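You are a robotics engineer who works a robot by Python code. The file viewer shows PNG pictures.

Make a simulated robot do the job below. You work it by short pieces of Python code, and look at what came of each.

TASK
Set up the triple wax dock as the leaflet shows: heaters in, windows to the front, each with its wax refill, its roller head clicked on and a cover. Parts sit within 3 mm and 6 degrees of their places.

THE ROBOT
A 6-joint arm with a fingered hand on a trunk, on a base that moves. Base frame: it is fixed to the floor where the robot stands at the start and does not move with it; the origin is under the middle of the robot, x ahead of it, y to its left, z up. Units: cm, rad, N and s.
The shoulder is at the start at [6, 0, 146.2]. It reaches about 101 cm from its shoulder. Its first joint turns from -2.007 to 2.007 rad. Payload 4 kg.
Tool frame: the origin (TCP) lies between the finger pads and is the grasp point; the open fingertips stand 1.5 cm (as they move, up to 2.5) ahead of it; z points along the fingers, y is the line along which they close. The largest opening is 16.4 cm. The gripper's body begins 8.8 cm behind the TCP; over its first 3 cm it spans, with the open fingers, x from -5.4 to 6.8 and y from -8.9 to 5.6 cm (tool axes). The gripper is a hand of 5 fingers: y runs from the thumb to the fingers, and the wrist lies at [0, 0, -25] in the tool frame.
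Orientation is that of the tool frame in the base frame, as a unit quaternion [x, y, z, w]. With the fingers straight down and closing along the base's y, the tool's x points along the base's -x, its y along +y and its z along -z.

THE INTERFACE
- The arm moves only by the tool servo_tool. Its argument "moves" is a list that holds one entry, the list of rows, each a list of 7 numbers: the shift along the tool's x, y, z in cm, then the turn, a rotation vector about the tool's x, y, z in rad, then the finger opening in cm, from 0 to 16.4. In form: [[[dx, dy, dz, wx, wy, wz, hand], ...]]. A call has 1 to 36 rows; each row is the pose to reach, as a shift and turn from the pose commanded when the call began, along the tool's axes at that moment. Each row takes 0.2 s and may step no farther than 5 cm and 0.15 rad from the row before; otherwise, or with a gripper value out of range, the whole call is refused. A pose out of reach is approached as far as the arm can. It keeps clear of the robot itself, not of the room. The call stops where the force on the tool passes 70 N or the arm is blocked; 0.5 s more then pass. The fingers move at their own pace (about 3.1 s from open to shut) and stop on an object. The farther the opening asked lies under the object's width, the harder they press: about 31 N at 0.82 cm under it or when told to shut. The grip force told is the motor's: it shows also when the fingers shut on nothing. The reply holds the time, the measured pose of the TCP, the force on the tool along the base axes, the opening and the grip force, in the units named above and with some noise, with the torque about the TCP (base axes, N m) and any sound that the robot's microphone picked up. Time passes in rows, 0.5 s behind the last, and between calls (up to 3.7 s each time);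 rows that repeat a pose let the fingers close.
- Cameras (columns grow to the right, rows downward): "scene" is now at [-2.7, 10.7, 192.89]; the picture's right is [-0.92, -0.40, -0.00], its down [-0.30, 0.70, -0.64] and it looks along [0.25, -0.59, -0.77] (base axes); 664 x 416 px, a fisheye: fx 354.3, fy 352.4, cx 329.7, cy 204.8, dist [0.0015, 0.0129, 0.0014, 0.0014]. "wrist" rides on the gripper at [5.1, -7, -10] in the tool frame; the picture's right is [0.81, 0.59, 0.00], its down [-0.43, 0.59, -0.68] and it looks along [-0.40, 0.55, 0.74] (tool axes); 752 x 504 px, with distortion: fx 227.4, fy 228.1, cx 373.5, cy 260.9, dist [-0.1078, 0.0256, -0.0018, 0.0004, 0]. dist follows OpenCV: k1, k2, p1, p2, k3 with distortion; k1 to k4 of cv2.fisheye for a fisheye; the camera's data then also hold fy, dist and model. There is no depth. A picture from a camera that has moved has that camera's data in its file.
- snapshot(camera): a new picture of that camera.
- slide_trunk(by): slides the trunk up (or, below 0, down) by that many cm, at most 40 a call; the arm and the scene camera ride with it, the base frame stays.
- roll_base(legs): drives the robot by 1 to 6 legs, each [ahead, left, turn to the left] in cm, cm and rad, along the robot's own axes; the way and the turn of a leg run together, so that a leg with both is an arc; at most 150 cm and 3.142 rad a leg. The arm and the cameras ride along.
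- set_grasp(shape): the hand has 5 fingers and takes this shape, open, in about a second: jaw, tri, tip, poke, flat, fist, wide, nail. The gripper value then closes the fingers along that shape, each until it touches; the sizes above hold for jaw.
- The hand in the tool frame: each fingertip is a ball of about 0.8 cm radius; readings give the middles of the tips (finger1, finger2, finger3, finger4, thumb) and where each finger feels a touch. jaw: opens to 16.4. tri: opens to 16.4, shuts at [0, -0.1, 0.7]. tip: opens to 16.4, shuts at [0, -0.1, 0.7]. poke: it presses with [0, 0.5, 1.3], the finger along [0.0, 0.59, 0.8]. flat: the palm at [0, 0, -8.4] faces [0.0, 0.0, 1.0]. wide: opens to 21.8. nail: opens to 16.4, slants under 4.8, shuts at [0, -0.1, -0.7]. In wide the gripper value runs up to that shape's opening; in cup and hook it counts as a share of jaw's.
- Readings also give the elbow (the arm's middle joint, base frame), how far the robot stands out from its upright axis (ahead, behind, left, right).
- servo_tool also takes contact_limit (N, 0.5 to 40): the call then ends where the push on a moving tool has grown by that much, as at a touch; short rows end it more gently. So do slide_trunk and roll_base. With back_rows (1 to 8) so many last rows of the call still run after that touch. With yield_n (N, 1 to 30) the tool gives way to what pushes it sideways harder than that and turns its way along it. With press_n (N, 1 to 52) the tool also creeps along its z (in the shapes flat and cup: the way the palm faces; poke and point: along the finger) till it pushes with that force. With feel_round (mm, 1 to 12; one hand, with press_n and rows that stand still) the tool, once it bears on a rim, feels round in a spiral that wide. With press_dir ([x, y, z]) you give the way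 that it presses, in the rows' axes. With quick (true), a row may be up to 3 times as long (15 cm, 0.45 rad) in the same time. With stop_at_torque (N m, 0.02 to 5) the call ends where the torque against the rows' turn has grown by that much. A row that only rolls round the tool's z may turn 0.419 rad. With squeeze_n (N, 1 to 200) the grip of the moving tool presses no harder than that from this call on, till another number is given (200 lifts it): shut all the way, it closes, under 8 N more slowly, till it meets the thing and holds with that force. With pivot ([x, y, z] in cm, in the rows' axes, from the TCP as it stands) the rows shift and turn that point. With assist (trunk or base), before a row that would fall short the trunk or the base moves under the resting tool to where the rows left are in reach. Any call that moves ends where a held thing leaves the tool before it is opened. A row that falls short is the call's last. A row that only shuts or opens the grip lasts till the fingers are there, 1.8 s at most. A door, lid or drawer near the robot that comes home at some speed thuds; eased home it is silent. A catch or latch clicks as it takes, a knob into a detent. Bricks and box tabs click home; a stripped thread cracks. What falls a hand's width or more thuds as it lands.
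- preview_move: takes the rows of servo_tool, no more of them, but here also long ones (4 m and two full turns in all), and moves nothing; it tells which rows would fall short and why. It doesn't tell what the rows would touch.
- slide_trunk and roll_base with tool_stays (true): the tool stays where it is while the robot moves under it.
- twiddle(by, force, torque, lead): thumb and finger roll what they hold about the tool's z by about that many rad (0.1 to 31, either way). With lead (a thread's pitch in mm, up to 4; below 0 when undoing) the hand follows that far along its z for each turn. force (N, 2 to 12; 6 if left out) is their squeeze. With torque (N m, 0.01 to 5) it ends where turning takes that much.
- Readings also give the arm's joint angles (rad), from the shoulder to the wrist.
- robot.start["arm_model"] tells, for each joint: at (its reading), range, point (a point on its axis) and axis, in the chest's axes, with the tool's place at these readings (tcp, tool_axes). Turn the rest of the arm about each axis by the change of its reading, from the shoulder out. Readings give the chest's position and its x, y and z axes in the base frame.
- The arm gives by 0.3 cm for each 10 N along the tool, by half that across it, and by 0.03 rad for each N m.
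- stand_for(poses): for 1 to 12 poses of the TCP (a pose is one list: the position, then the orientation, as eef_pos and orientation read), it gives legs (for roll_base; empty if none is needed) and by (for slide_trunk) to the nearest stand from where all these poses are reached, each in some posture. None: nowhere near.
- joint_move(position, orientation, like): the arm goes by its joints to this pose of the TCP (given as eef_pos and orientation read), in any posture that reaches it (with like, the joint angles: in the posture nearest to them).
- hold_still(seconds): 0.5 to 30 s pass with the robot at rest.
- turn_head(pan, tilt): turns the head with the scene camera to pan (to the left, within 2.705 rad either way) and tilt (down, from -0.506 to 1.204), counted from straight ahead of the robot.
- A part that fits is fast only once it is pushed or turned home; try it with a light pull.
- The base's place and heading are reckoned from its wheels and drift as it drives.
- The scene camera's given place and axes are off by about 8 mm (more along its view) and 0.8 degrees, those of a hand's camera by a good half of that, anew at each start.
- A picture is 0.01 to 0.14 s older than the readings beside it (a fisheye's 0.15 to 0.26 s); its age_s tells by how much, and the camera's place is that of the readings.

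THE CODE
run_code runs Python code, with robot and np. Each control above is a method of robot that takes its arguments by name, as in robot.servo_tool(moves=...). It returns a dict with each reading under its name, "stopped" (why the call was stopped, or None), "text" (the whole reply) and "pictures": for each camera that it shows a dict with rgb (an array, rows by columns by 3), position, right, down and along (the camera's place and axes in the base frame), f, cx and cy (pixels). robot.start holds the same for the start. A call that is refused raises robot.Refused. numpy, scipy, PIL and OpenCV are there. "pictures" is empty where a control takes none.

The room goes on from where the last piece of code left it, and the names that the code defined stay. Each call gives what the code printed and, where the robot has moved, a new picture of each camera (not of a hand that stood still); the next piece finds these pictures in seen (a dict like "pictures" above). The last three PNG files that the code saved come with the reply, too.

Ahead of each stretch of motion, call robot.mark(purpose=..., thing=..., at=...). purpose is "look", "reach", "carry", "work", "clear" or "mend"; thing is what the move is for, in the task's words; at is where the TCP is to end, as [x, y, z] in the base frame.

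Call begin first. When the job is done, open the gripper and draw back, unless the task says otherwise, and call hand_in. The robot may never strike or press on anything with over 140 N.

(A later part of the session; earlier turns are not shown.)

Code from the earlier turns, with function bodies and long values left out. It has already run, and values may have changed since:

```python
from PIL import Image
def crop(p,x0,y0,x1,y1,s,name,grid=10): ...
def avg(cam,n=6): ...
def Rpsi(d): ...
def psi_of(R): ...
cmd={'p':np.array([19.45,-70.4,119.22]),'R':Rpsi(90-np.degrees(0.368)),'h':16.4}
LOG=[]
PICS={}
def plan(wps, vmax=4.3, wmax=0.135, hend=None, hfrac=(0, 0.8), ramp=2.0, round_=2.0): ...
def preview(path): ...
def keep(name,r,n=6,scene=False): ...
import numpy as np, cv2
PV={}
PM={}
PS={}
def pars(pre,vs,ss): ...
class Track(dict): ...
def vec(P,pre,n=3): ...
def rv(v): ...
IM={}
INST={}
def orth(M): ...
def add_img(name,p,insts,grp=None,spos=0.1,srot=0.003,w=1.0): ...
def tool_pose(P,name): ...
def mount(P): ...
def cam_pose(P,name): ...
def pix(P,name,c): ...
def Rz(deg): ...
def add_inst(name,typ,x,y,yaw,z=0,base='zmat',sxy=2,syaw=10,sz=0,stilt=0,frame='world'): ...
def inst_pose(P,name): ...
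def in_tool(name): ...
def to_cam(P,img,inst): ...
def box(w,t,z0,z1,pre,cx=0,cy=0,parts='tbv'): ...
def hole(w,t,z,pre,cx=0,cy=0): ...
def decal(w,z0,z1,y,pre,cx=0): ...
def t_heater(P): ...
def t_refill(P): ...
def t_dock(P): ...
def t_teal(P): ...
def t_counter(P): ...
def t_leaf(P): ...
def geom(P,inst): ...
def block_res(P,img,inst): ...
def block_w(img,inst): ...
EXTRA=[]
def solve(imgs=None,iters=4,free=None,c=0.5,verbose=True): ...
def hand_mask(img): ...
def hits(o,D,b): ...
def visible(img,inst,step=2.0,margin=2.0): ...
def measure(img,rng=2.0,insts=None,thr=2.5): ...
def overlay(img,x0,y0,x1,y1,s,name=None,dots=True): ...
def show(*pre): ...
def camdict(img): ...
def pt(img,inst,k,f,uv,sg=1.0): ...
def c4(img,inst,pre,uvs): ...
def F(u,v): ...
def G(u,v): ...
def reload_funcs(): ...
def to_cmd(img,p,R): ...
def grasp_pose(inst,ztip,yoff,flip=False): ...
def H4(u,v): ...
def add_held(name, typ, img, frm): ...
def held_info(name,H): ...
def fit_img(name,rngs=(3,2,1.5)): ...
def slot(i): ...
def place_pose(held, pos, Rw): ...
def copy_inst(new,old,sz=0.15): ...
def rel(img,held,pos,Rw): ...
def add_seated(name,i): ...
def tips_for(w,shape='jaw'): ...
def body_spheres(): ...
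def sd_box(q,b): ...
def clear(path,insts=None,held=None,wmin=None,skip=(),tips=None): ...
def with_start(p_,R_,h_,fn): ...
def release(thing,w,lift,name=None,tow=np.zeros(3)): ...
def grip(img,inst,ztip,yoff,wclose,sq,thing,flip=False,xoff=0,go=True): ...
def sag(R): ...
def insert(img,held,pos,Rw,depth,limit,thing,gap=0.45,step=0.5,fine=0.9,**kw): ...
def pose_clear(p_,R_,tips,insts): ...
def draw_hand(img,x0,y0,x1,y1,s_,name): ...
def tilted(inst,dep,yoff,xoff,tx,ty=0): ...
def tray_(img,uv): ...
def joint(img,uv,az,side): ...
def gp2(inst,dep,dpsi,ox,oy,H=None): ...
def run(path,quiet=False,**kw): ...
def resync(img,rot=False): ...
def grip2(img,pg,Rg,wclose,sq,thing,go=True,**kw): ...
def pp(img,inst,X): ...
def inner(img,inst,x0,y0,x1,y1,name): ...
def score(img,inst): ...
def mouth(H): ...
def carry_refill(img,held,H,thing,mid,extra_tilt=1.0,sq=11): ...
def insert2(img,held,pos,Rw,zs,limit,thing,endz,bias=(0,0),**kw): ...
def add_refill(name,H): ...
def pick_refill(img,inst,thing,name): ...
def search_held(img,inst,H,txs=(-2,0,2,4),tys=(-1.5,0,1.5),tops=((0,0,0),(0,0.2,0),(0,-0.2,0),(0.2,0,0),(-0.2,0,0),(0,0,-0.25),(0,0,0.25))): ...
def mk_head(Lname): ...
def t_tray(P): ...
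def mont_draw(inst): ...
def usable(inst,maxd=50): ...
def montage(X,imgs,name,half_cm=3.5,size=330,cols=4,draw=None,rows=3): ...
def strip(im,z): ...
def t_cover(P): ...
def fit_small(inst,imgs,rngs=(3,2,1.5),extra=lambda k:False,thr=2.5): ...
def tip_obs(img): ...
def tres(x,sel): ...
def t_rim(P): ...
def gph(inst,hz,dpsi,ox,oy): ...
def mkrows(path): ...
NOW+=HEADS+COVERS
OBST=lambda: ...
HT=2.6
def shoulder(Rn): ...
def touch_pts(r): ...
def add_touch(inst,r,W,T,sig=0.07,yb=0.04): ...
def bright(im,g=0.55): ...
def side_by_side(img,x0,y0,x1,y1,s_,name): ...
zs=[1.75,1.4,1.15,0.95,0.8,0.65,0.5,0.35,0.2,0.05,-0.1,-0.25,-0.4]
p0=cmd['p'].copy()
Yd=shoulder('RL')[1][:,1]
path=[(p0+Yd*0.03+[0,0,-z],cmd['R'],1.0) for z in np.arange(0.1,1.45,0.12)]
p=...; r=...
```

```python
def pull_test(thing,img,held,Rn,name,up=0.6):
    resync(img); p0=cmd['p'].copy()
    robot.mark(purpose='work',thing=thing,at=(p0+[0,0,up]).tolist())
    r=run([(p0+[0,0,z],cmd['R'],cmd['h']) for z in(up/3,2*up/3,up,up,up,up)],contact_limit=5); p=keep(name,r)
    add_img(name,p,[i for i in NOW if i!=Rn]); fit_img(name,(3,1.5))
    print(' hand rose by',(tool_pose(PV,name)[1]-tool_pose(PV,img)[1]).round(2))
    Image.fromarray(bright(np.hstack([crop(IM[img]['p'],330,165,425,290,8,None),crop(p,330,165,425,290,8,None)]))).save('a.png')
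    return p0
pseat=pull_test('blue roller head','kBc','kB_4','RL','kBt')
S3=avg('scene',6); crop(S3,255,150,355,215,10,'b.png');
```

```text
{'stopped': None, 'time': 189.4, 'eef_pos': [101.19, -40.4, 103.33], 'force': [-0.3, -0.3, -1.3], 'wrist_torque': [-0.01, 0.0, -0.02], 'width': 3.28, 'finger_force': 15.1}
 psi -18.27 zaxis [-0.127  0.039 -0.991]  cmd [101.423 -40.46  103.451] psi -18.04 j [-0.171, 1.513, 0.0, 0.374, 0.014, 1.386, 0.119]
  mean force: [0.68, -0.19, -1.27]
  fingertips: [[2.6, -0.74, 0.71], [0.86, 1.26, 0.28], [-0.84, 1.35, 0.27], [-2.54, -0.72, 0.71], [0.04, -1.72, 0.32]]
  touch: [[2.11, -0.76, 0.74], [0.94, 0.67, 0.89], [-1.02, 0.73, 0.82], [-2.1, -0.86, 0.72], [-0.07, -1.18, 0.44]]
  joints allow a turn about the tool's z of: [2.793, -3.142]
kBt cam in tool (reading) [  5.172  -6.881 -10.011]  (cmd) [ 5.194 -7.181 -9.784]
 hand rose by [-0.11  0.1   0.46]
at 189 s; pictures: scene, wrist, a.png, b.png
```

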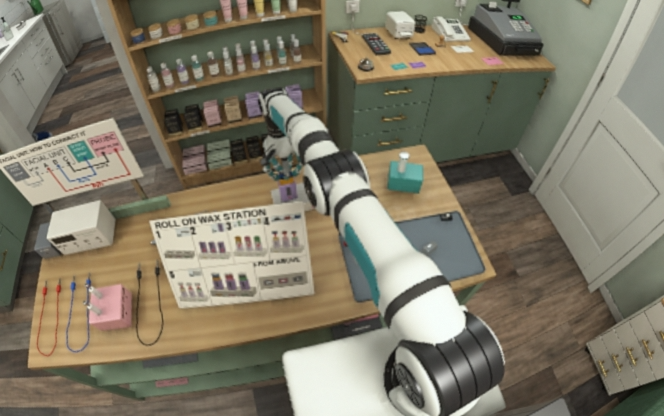

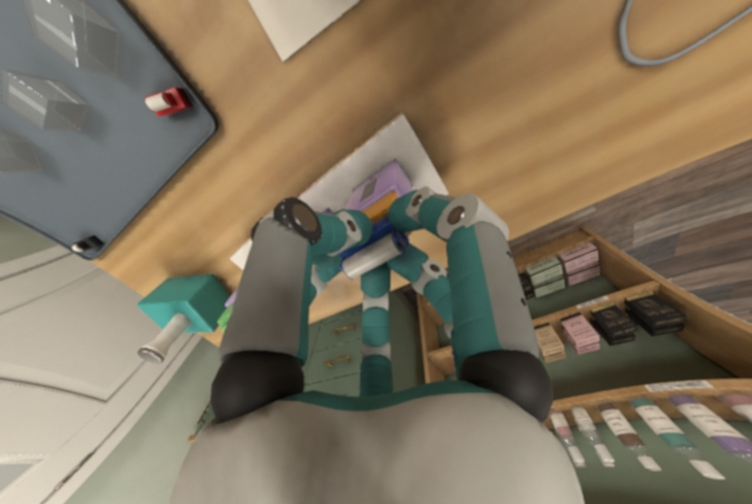

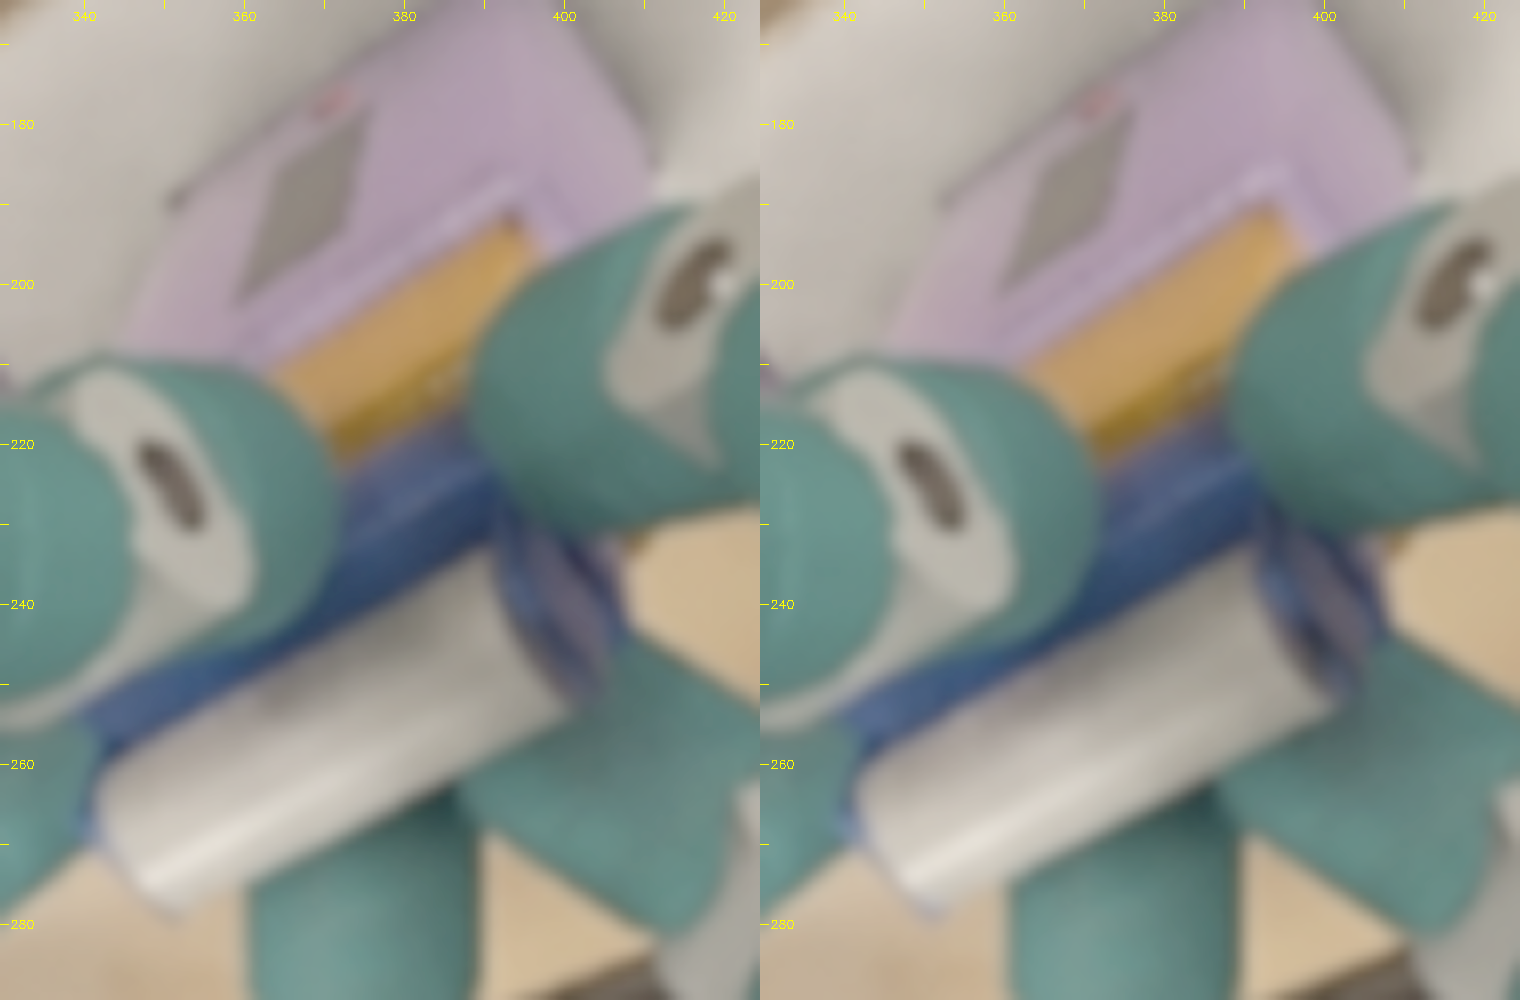

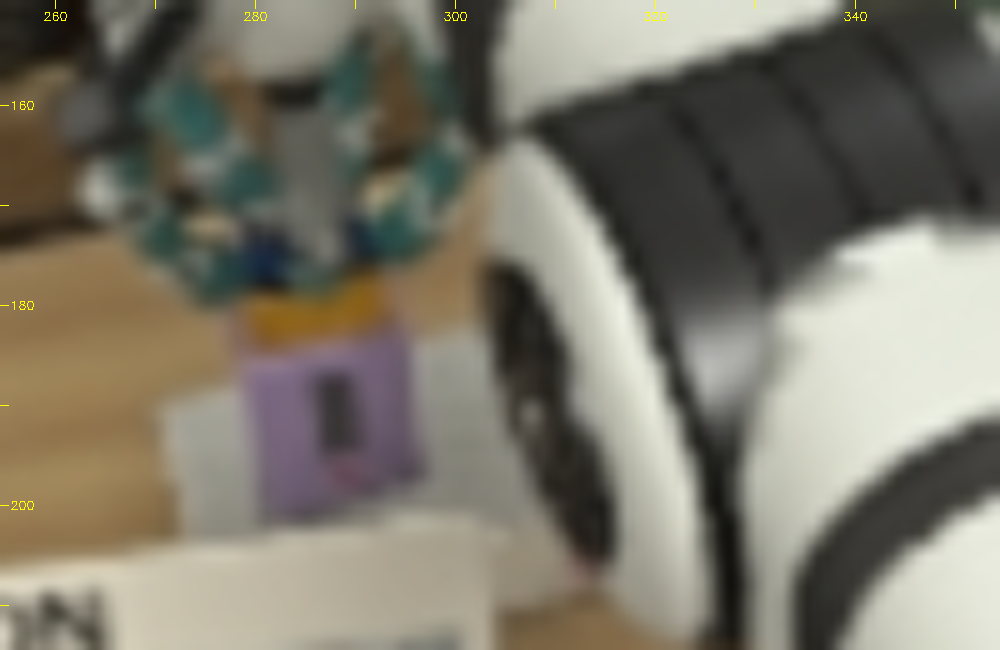

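```python
def set_back(thing,drop=0.6):
    p0=cmd['p'].copy(); robot.mark(purpose='work',thing=thing,at=(p0+[0,0,-drop]).tolist())
    return run([(p0+[0,0,-z],cmd['R'],cmd['h']) for z in(drop*0.35,drop*0.7,drop,drop+0.1)],contact_limit=4,quiet=True)
def let_go(thing,name,drop,w=5.2,lift=5):
    # lower the part back to its seat, open, and lift away in one go
    p0=cmd['p'].copy(); R0=cmd['R']; p1=p0+[0,0,-drop]
    robot.mark(purpose='clear',thing=thing,at=(p1+[0,0,lift]).tolist())
    path=[(p0+[0,0,-drop*0.5],R0,cmd['h']),(p1,R0,cmd['h']),(p1,R0,cmd['h']),(p1,R0,w)]
    path+=with_start(p1,R0,w,lambda:plan([(p1+[0,0,lift*0.6],R0),(p1+[0,0,lift],Rpsi(psi_of(R0)))],vmax=2.5))
    r=run(path); return keep(name,r)
let_go('blue roller head','KBr',0.6)
def add_head(name,typ,Rn):
    INST[name]=dict(typ=typ,frame=Rn,base=lambda P:np.array([0,0,P['rH']])); pars(name+'.',[0]*6,[0.05,0.05,0.1,1.5,0.5,0.5])
def renew(slot_):
    # the loose heater and refill may have shifted within their play: give them fresh poses
    global NOW
    H=[i for i in NOW if INST[i]['typ']=='heater' and i[1]==slot_][0]; Rn=[i for i in NOW if INST[i]['typ']=='refill' and i[1]==slot_][0]
    H2,R2=H+'x',Rn+'x'; add_seated(H2,'LMR'.index(slot_)); add_refill(R2,H2)
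    for i in range(6): PV[H2+'.%d'%i]=PV[H+'.%d'%i]; PV[R2+'.%d'%i]=PV[Rn+'.%d'%i]
    NOW[NOW.index(H)]=H2; NOW[NOW.index(Rn)]=R2; return H2,R2
HLn,RLn=renew('L'); add_head('KL','headB',RLn); NOW.append('KL')
add_img('KBr',PICS['KBr'],NOW); fit_img('KBr'); show('KL.',HLn+'.',RLn+'.'); side_by_side('KBr',325,140,425,260,8,'b.png'); resync('KBr')
pg,Rg=gph('kRed',1.5,0,0,0.15); p0=cmd['p'].copy()
path=plan([(p0+[-6,-3,0.5],Rpsi(-24)),(np.array([85,-49,103]),Rpsi(-33)),(pg+[1.5,-0.5,7.5],Rpsi(-41)),(pg+[0,0,4.5],Rg)],vmax=4.0,hend=5.3)
c=clear(path,OBST())
if preview(path) and min(v[0] for v in c.values())>1:
    robot.mark(purpose='reach',thing='red roller head',at=(pg+[0,0,4.5]).tolist())
    r=run(path); p=keep('kRh',r); add_img('kRh',p,NOW); fit_img('kRh',(4,2.5,1.5)); show('kRed.','c1.','kRh')
    overlay('kRh',200,20,560,340,4,'a.png')
```

```text
{'stopped': None, 'time': 192.5, 'eef_pos': [101.08, -40.4, 107.8], 'force': [0.8, -0.4, -0.3], 'wrist_torque': [0.02, 0.02, -0.01], 'width': 5.22, 'finger_force': 0.0}
 psi -18.23 zaxis [ 0.008 -0.001 -1.   ]  cmd [101.423 -40.46  107.851] psi -18.04 j [-0.175, 1.175, 0.0, 0.897, 0.0, 1.059, 0.124]
  fingertips: [[3.23, -1.09, 0.51], [1.99, 2.82, 0.65], [-1.97, 2.77, 0.53], [-3.37, -1.16, 0.55], [0.0, -3.31, 0.71]]
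  joints allow a turn about the tool's z of: [2.793, -3.142]
KBr cam in tool (reading) [  5.086  -6.988 -10.092]  (cmd) [ 5.047 -7.399 -9.989]
KL.0=0.030(0.03) KL.1=0.024(0.04) KL.2=0.032(0.07) KL.3=-0.634(1.05) KL.4=-0.219(0.48) KL.5=-0.038(0.48)
HLx.0=-0.056(0.04) HLx.1=0.018(0.04) HLx.2=-0.001(0.01) HLx.3=0.045(0.57) HLx.4=0.033(0.17) HLx.5=-0.041(0.18)
RLx.0=0.037(0.05) RLx.1=-0.024(0.05) RLx.2=-0.003(0.03) RLx.3=-0.716(0.91) RLx.4=-0.014(0.24) RLx.5=0.033(0.24)
clearance {'leaf': (1.95, 5, 5), 'KL': (2.38, 2, 1), 'kRed': (3.15, 9, 3), 'c1': (3.22, 9, 4)}
10 rows: every row is in reach
fingertips at the last pose, as now bent (base frame): [[78.1, -44.9, 92.3], [80.1, -48.4, 92.3], [77.3, -51.3, 92.3], [73.6, -49.6, 92.3], [74.3, -45.7, 92.2]]
{'stopped': None, 'time': 195.6, 'eef_pos': [76.5, -47.81, 92.96], 'force': [-0.7, 0.3, 1.0], 'wrist_torque': [0.02, 0.0, -0.03], 'width': 5.28, 'finger_force': 0.0}
 psi -43.59 zaxis [ 0.007 -0.001 -1.   ]  cmd [ 76.425 -47.96   93.191] psi -43.52 j [0.063, 1.016, 0.0, 1.758, 0.003, 0.36, 0.326]
  fingertips: [[3.23, -1.09, 0.51], [1.99, 2.82, 0.65], [-1.97, 2.77, 0.53], [-3.37, -1.16, 0.55], [0.01, -3.36, 0.66]]
  joints allow a turn about the tool's z of: [2.618, -3.316]
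kRh cam in tool (reading) [ 5.165 -7.029 -9.842]  (cmd) [ 5.295 -7.131 -9.589]
kRed.0=76.312(0.02) kRed.1=-47.855(0.02) kRed.3=-43.509(0.13)
c1.0=69.589(0.02) c1.1=-46.941(0.02) c1.3=-8.872(0.23)
kRh.t0=0.047(0.02) kRh.t1=0.000(0.02) kRh.t2=0.052(0.03) kRh.r0=-0.003(0.00) kRh.r1=0.003(0.00) kRh.r2=0.000(0.00)
at 196 s; pictures: scene, wrist, b.png, a.png
```

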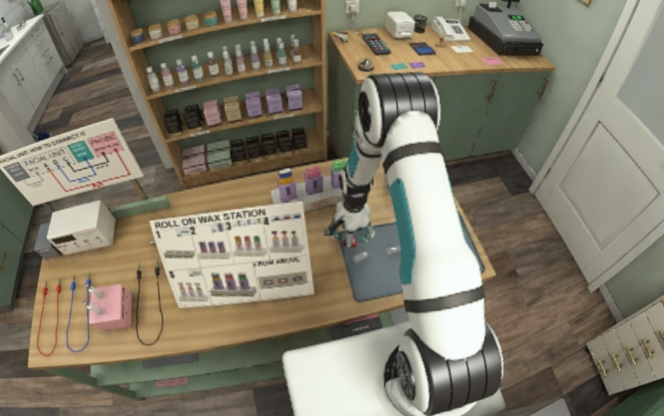

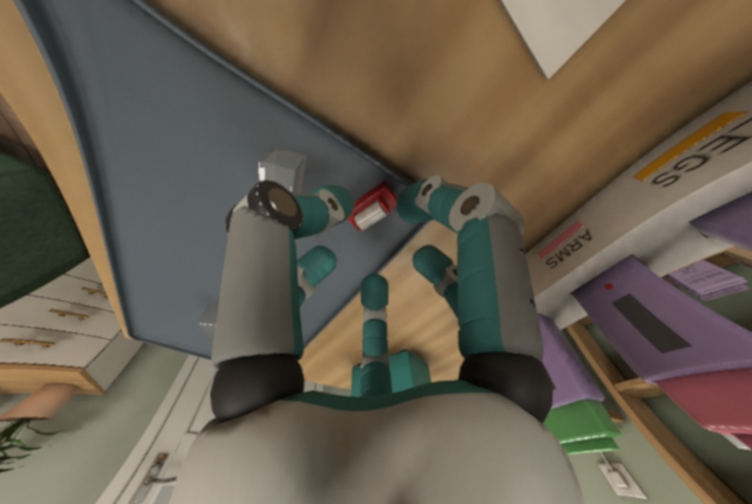

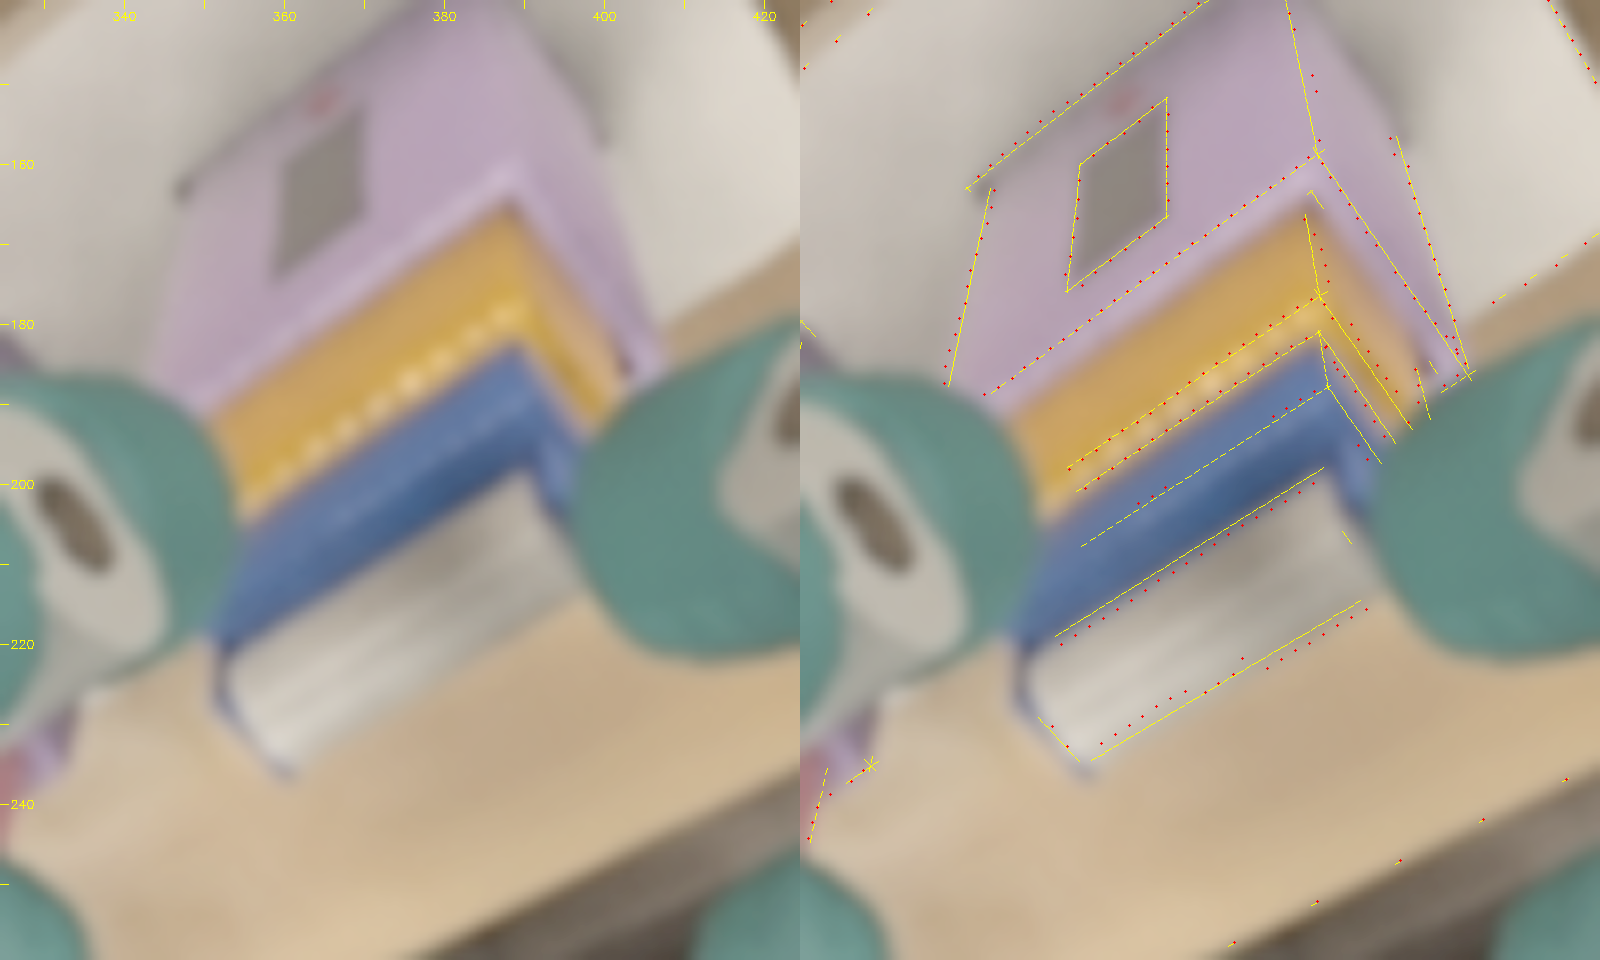

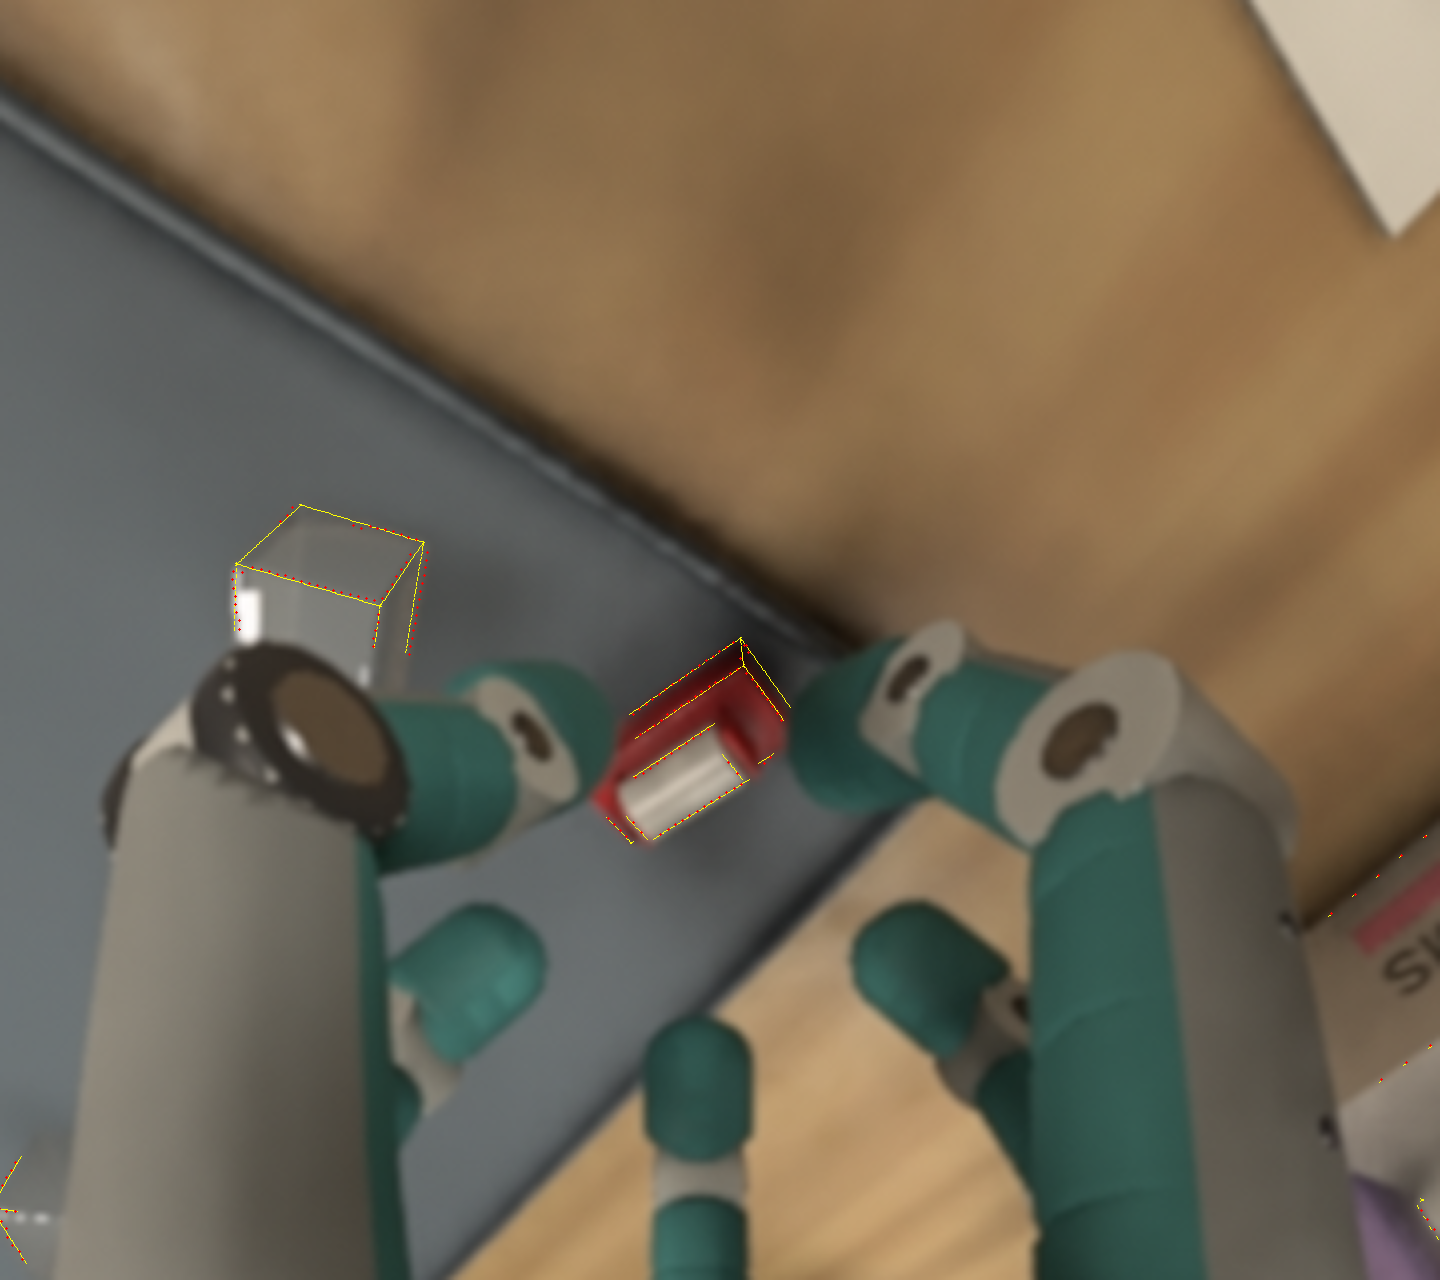

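```python
import inspect
show('kRed','rim')
R,t=inst_pose(PV,'kRed'); print(t, tool_pose(PV,'kRh'))
for n in ['kRed','rimL','rimB','c1']: print(n,INST[n],geom(PV,n)[1],inst_pose(PV,n)[1],PV[n+'.3'])
side_by_side('kRh',290,150,480,330,4,'a.png')
Image.fromarray(PICS['kRh']['rgb']).save('b.png')
print(LOG[-1][0]['text'])
```

```text
kRed.0=76.312(0.02) kRed.1=-47.855(0.02) kRed.3=-43.509(0.13)

[ 76.312 -47.855  86.495] (array([[ 0.69 ,  0.723,  0.005],
       [ 0.723, -0.69 , -0.005],
       [-0.   ,  0.007, -1.   ]]), array([ 76.555, -47.784,  92.939]))
kRed {'typ': 'headR', 'base': 'zmat', 'frame': 'world'} [(0, 0, np.float64(4.094869206792452), np.float64(1.8644619447770305), 0, np.float64(1.2375963301209285)), (0, 0, np.float64(2.6863981491987814), np.float64(1.1372158847895981), np.float64(1.2375963301209285), np.float64(2.56793143002604))] [ 76.312 -47.855  86.495] -43.508895333976454
rimL {'typ': 'rim', 'base': 'zmat', 'frame': 'world'} [(0, 0.15, 60, 0.3, 0, 0.58)] [ 74.58  -44.05   86.495] 67.2
rimB {'typ': 'rim', 'base': 'zmat', 'frame': 'world'} [(0, 0.15, 60, 0.3, 0, 0.58)] [ 66.273 -81.926  86.495] -23.3
c1 {'typ': 'cover', 'base': 'zmat', 'frame': 'world'} [(0, 0, np.float64(4.421155008383079), np.float64(2.220621286655697), 0, np.float64(3.0725005654003645))] [ 69.589 -46.941  86.495] -8.871915417595964
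time: 195.6
eef_pos: [76.5, -47.81, 92.96]
orientation: [0.919, 0.394, 0.003, 0.002]
force: [-0.7, 0.3, 1.0]
wrist_torque: [0.02, 0.0, -0.03]
width: 5.28
finger_force: 0.0
shape: jaw
fingertips: [[3.23, -1.09, 0.51], [1.99, 2.82, 0.65], [-1.97, 2.77, 0.53], [-3.37, -1.16, 0.55], [0.01, -3.36, 0.66]]
joint angles: [0.063, 1.016, 0.0, 1.758, 0.003, 0.36, 0.326]
elbow: [59.28, -40.06, 154.42]
joints allow a turn about the tool's z of: [2.618, -3.316]
trunk travel left (down, up): [-92.0, 7.0]
robot x, y, heading: [24.39, -24.41, -0.368]
stands out: [64.0, 33.3, 30.8, 31.6]
chest position: [25.06, -24.63, 138.98]
chest axes: [[0.9335, -0.3585, -0.0019], [0.3585, 0.9335, -0.0007], [0.0021, 0.0, 1.0]]
head pan, tilt: [-0.25, 0.92]
at 196 s; pictures: a.png, b.png
```

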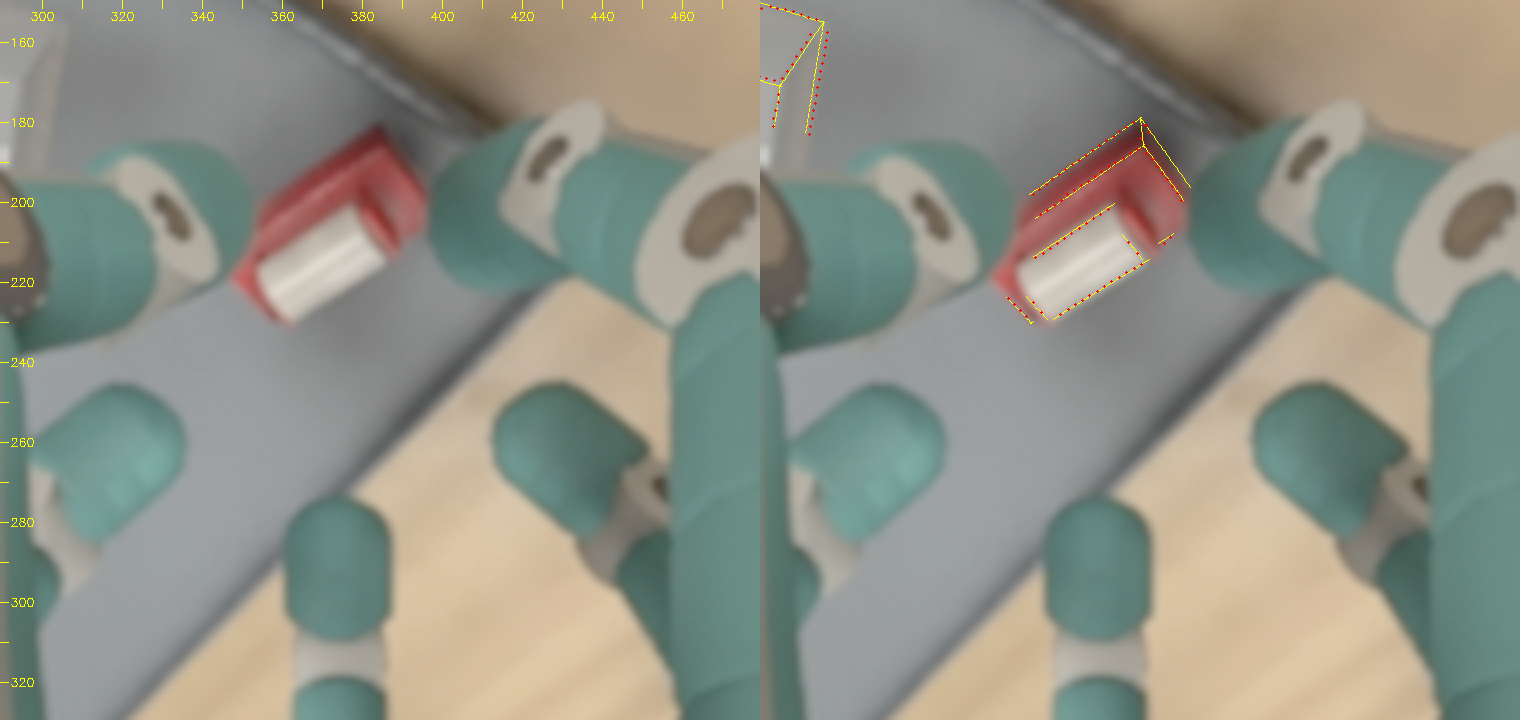

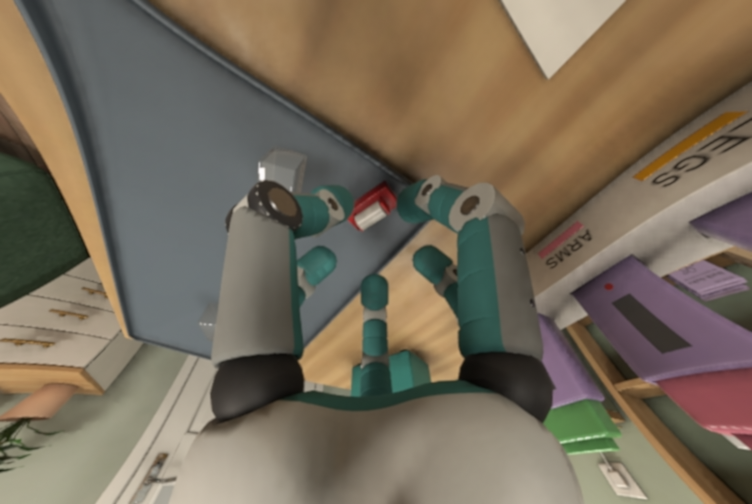

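```python
Ro,to=inst_pose(PV,'kRed'); print(Ro)
pg,Rg=gph('kRed',1.5,0,0,0.15); d=Ro[:,0]*0.94+Ro[:,1]*0.35
tips=LOG[-1][0]['fingertips']
for nm,pp in [('down',pg),('drag',pg+d*1.6),('low',pg+d*1.35+[0,0,-0.65])]:
    print(nm,pp,pose_clear(pp,Rg,tips,['kRed','rimL','rimB','c1']))
    print(np.round((np.array(tips)@Rg.T+pp-to)@Ro,2).tolist())
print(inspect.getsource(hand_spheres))
```

```text
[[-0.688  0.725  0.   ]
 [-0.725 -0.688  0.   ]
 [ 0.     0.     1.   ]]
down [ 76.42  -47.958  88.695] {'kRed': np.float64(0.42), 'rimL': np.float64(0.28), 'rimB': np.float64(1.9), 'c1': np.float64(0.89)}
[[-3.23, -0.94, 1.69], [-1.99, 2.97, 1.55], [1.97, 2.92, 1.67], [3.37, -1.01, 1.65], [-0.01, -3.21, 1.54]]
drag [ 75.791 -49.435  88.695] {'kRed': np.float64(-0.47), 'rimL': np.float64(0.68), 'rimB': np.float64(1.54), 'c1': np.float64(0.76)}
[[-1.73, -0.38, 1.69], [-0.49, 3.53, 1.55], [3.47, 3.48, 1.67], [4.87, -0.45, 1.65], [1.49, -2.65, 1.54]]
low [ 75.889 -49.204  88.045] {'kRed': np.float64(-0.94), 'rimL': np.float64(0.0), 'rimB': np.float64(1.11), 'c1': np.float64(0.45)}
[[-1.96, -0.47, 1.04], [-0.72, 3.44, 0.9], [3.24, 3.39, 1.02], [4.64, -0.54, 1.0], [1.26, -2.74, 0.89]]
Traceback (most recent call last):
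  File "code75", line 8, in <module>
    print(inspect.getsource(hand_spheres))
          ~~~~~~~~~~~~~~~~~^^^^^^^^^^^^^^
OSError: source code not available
at 196 s; pictures: none, as the robot has not moved
```

```python
pg,Rg=gph('kRed',1.42,0,0,0.15)
pc,Rc=to_cmd('kRh',pg,Rg); h=cmd['h']
path=plan([(pc+[0,0,2],Rc),(pc+[0,0,0.3],Rc)],vmax=1.5)
path+=[(pc+d*0.15,Rc,h),(pc+d*0.5+[0,0,-0.03],Rc,h),(pc+d*0.9+[0,0,-0.08],Rc,h),(pc+d*1.3+[0,0,-0.14],Rc,h),(pc+d*1.6+[0,0,-0.18],Rc,h),(pc+d*1.75+[0,0,-0.2],Rc,h),(pc+d*1.7+[0,0,-0.3],Rc,h),(pc+d*1.55+[0,0,-0.45],Rc,h),(pc+d*1.5+[0,0,-0.57],Rc,h)]
clear([(q[0]+pg-pc,q[1],q[2]) for q in path],OBST(),tips=tips,skip=('kRed',))
if preview(path):
    robot.mark(purpose='reach',thing='red roller head',at=(pg+d*1.5+[0,0,-0.57]).tolist())
    r=run(path,contact_limit=3); p=keep('kRl',r)
    crop(p,300,170,460,330,6,'a.png')
```

```text
clearance {'tray': (-0.06, 13), 'rimL': (0.11, 13, 0), 'c1': (0.44, 13, 4), 'rimB': (1.08, 13, 2), 'c2': (3.33, 11, 3), 'leaf': (3.51, 0, 5)}
14 rows: every row is in reach
fingertips at the last pose, as now bent (base frame): [[77.4, -46.4, 87.4], [79.4, -50.0, 87.4], [76.6, -52.9, 87.4], [72.9, -51.1, 87.4], [73.5, -47.2, 87.3]]
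{'stopped': "stopped in row 8: the force on the tool changed by as much as was asked; the commanded pose now lies on the row's line, as far along as the tool got", 'time': 198.3, 'eef_pos': [76.46, -48.26, 88.81], 'force': [0.2, -0.3, 1.1], 'wrist_torque': [-0.02, -0.01, 0.02], 'width': 5.3, 'finger_force': 0.0}
 psi -43.59 zaxis [ 0.007 -0.001 -1.   ]  cmd [ 76.46 -48.26  88.81] psi -43.37 j [0.072, 1.122, 0.0, 1.686, 0.005, 0.323, 0.318]
  fingertips: [[3.24, -0.99, 0.63], [1.99, 2.82, 0.65], [-1.97, 2.77, 0.53], [-3.37, -1.16, 0.55], [0.01, -3.36, 0.66]]
  joints allow a turn about the tool's z of: [2.618, -3.316]
  stopped in row 8: the force on the tool changed by as much as was asked; the commanded pose now lies on the row's line, as far along as the tool got
kRl cam in tool (reading) [  5.28   -7.082 -10.022]  (cmd) [ 5.27  -7.194 -9.947]
at 198 s; pictures: scene, wrist, a.png
```

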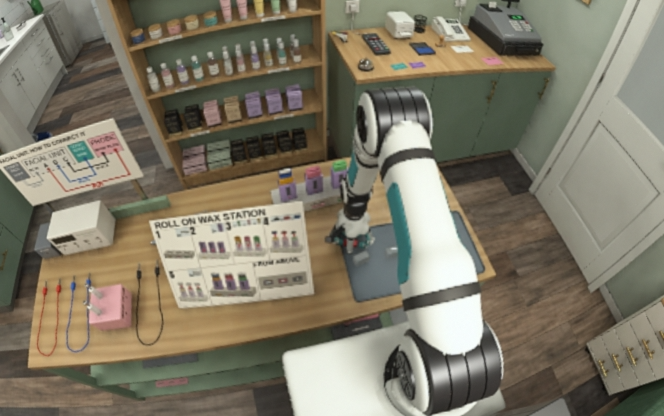

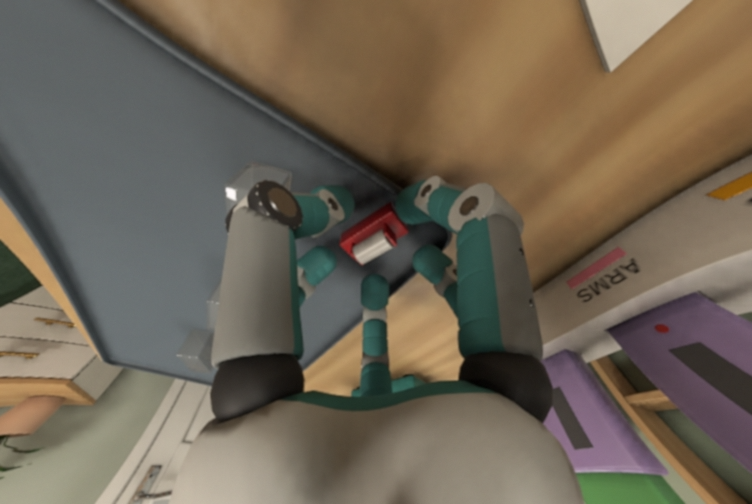

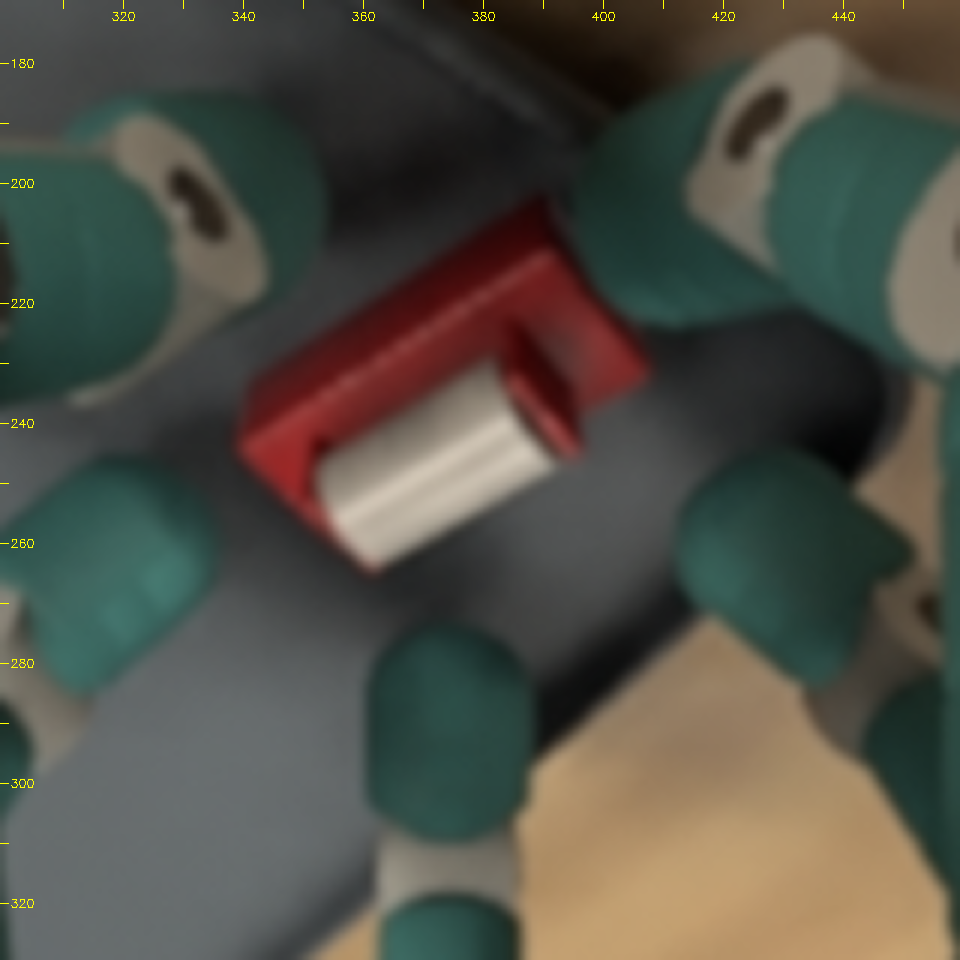

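```python
print(r['text'])
def fresh(new,old,sxy=1.0,syaw=15):
    INST[new]=dict(INST[old]); v=vec(PV,old+'.',6)
    for i in range(6):
        k=old+'.%d'%i
        print(k,PV.get(k),PM.get(k),PS.get(k) if 'PS' in globals() else None)
fresh('kRed2','kRed')
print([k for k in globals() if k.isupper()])
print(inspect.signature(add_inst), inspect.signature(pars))
```

```text
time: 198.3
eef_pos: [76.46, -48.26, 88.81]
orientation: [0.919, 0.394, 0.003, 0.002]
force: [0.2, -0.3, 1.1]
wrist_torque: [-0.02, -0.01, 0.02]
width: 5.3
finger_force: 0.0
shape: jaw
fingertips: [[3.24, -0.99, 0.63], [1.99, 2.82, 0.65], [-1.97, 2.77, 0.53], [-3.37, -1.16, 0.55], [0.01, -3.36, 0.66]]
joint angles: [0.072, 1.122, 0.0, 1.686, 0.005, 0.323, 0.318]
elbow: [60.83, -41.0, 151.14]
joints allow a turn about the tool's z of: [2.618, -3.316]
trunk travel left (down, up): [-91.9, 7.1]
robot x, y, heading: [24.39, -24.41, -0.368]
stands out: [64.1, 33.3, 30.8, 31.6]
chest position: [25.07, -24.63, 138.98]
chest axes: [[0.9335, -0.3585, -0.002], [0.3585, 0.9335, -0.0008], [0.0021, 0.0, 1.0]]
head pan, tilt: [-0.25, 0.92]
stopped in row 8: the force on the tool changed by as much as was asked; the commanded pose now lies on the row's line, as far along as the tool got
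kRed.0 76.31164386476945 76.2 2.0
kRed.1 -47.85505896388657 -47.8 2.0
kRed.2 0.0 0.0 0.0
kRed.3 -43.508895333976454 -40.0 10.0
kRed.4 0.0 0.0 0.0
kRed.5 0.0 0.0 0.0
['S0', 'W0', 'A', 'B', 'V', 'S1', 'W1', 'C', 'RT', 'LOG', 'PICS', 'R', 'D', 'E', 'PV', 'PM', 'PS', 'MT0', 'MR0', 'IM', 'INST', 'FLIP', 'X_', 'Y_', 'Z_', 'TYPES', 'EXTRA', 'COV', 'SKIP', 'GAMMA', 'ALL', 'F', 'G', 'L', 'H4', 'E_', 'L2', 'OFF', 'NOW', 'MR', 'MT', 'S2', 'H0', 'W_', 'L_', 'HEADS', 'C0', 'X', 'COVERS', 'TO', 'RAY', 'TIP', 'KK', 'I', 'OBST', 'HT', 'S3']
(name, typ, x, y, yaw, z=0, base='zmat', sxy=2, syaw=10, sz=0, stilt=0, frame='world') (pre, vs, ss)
at 198 s; pictures: none, as the robot has not moved
```

```python
def moved(new,old):
    global NOW
    add_inst(new,INST[old]['typ'],PV[old+'.0'],PV[old+'.1'],PV[old+'.3'],sxy=1.5,syaw=15)
    NOW[NOW.index(old)]=new
def search_flat(img,inst,dxs=(-0.3,0,0.3),dys=(-0.3,0,0.3),das=(-6,0,6),thr=2.5):
    free=lambda k:k.startswith(inst+'.'); v0=vec(PV,inst+'.',6); res=[]
    for dx in dxs:
      for dy in dys:
        for da in das:
            for i,v in enumerate(v0+[dx,dy,0,da,0,0]): PV[inst+'.%d'%i]=v
            for rng in(2.5,1.5):
                measure(img,rng,[inst],thr); solve([img],2,free=free,verbose=False)
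            res.append((score(img,inst),vec(PV,inst+'.',6)))
    res.sort(key=lambda q:-q[0]); print([(round(q[0]),q[1].round(2).tolist()) for q in res[:3]])
    for i in range(6): PV[inst+'.%d'%i]=res[0][1][i]
    for i in(0,1,3): PM[inst+'.%d'%i]=res[0][1][i]
del INST['kRed2']
moved('kRed2','kRed')
add_img('kRl',PICS['kRl'],[i for i in NOW])
search_flat('kRl','kRed2')
fit_img('kRl',(2,1.5)); show('kRed')
print(tool_pose(PV,'kRl'))
side_by_side('kRl',300,170,460,330,5,'a.png')
```

```text
[(80, [76.31, -47.91, 0.0, -43.47, 0.0, 0.0]), (78, [76.31, -47.91, 0.0, -43.84, 0.0, 0.0]), (73, [76.3, -47.92, 0.0, -42.66, 0.0, 0.0])]
kRed.0=76.312(0.02) kRed.1=-47.855(0.02) kRed.3=-43.511(0.13) kRed2.0=76.281(0.03) kRed2.1=-47.882(0.03) kRed2.3=-43.197(0.50)
(array([[ 0.69 ,  0.724,  0.006],
       [ 0.724, -0.69 , -0.004],
       [ 0.001,  0.007, -1.   ]]), array([ 76.463, -48.182,  88.773]))
at 198 s; pictures: a.png
```

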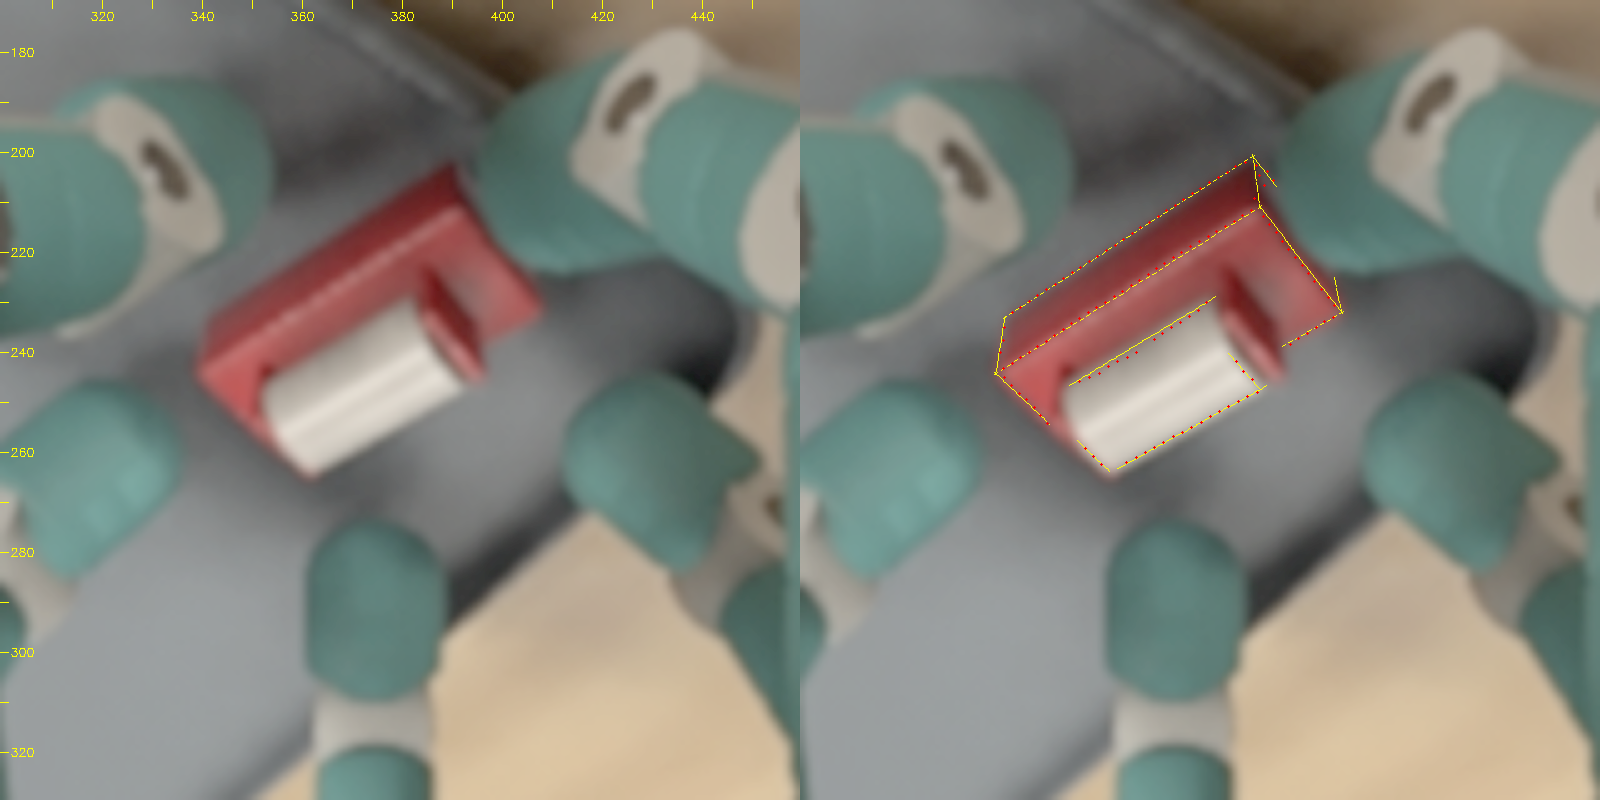

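```python
Rt,tt=tool_pose(PV,'kRl'); Ro,to=inst_pose(PV,'kRed2')
tips=r['fingertips']
print(np.round((np.array(tips)@Rt.T+tt-to)@Ro,2).tolist())
print(pose_clear(tt,Rt,tips,['kRed2','rimL','rimB','c1']))
print([ (k,np.round(q[0]-pc,2).tolist()) for k,q in enumerate(path)])
print([(l[0]['time'],l[0]['force'],l[0]['stopped'] and l[0]['stopped'][:40]) for l in LOG[-14:]])
S=hand_spheres(tips); print(S[:18].round(2))
```

```text
[[-3.15, -0.62, 1.64], [-1.88, 3.18, 1.65], [2.08, 3.1, 1.77], [3.45, -0.84, 1.72], [0.06, -3.02, 1.59]]
{'kRed2': np.float64(0.33), 'rimL': np.float64(0.21), 'rimB': np.float64(1.86), 'c1': np.float64(1.06)}
[(0, [0.11, 0.14, 3.89]), (1, [0.06, 0.07, 2.89]), (2, [0.02, 0.02, 1.74]), (3, [0.0, 0.0, 0.73]), (4, [0.0, 0.0, 0.3]), (5, [-0.06, -0.14, 0.0]), (6, [-0.2, -0.46, -0.03]), (7, [-0.35, -0.83, -0.08]), (8, [-0.51, -1.2, -0.14]), (9, [-0.63, -1.48, -0.18]), (10, [-0.69, -1.61, -0.2]), (11, [-0.67, -1.57, -0.3]), (12, [-0.61, -1.43, -0.45]), (13, [-0.59, -1.38, -0.57])]
[(154.0, [0.3, -1.0, 0.2], None), (156.8, [0.0, -0.1, -0.9], None), (162.7, [-0.5, -1.7, -0.8], 'stopped in row 27: the force on the tool'), (165.4, [-0.7, 0.0, 0.2], None), (171.4, [-0.2, -0.3, -0.5], None), (174.4, [0.1, 0.2, -0.2], None), (175.8, [0.3, -0.4, 0.9], None), (182.6, [0.2, -0.2, -0.1], None), (185.1, [0.3, 0.2, 0.0], 'stopped in row 10: the force on the tool'), (188.0, [1.2, -0.2, 2.3], 'stopped in row 12: the force on the tool'), (189.4, [-0.3, -0.3, -1.3], None), (192.5, [0.8, -0.4, -0.3], None), (195.6, [-0.7, 0.3, 1.0], None), (198.3, [0.2, -0.3, 1.1], 'stopped in row 8: the force on the tool ')]
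[[ 3.24 -0.99  0.63  0.85]
 [ 3.54 -1.08  0.41  0.85]
 [ 3.85 -1.18  0.19  0.86]
 [ 4.15 -1.27 -0.03  0.86]
 [ 4.46 -1.36 -0.25  0.87]
 [ 4.76 -1.46 -0.47  0.87]
 [ 4.76 -1.46 -0.47  0.85]
 [ 4.99 -1.52 -1.12  0.88]
 [ 5.21 -1.59 -1.77  0.91]
 [ 5.43 -1.66 -2.42  0.94]
 [ 5.66 -1.73 -3.06  0.97]
 [ 5.88 -1.8  -3.71  1.  ]
 [ 5.88 -1.8  -3.71  1.05]
 [ 5.58 -1.71 -4.93  1.06]
 [ 5.29 -1.62 -6.15  1.07]
 [ 4.99 -1.53 -7.37  1.08]
 [ 4.7  -1.43 -8.58  1.09]
 [ 4.4  -1.34 -9.8   1.1 ]]
at 198 s; pictures: none, as the robot has not moved
```

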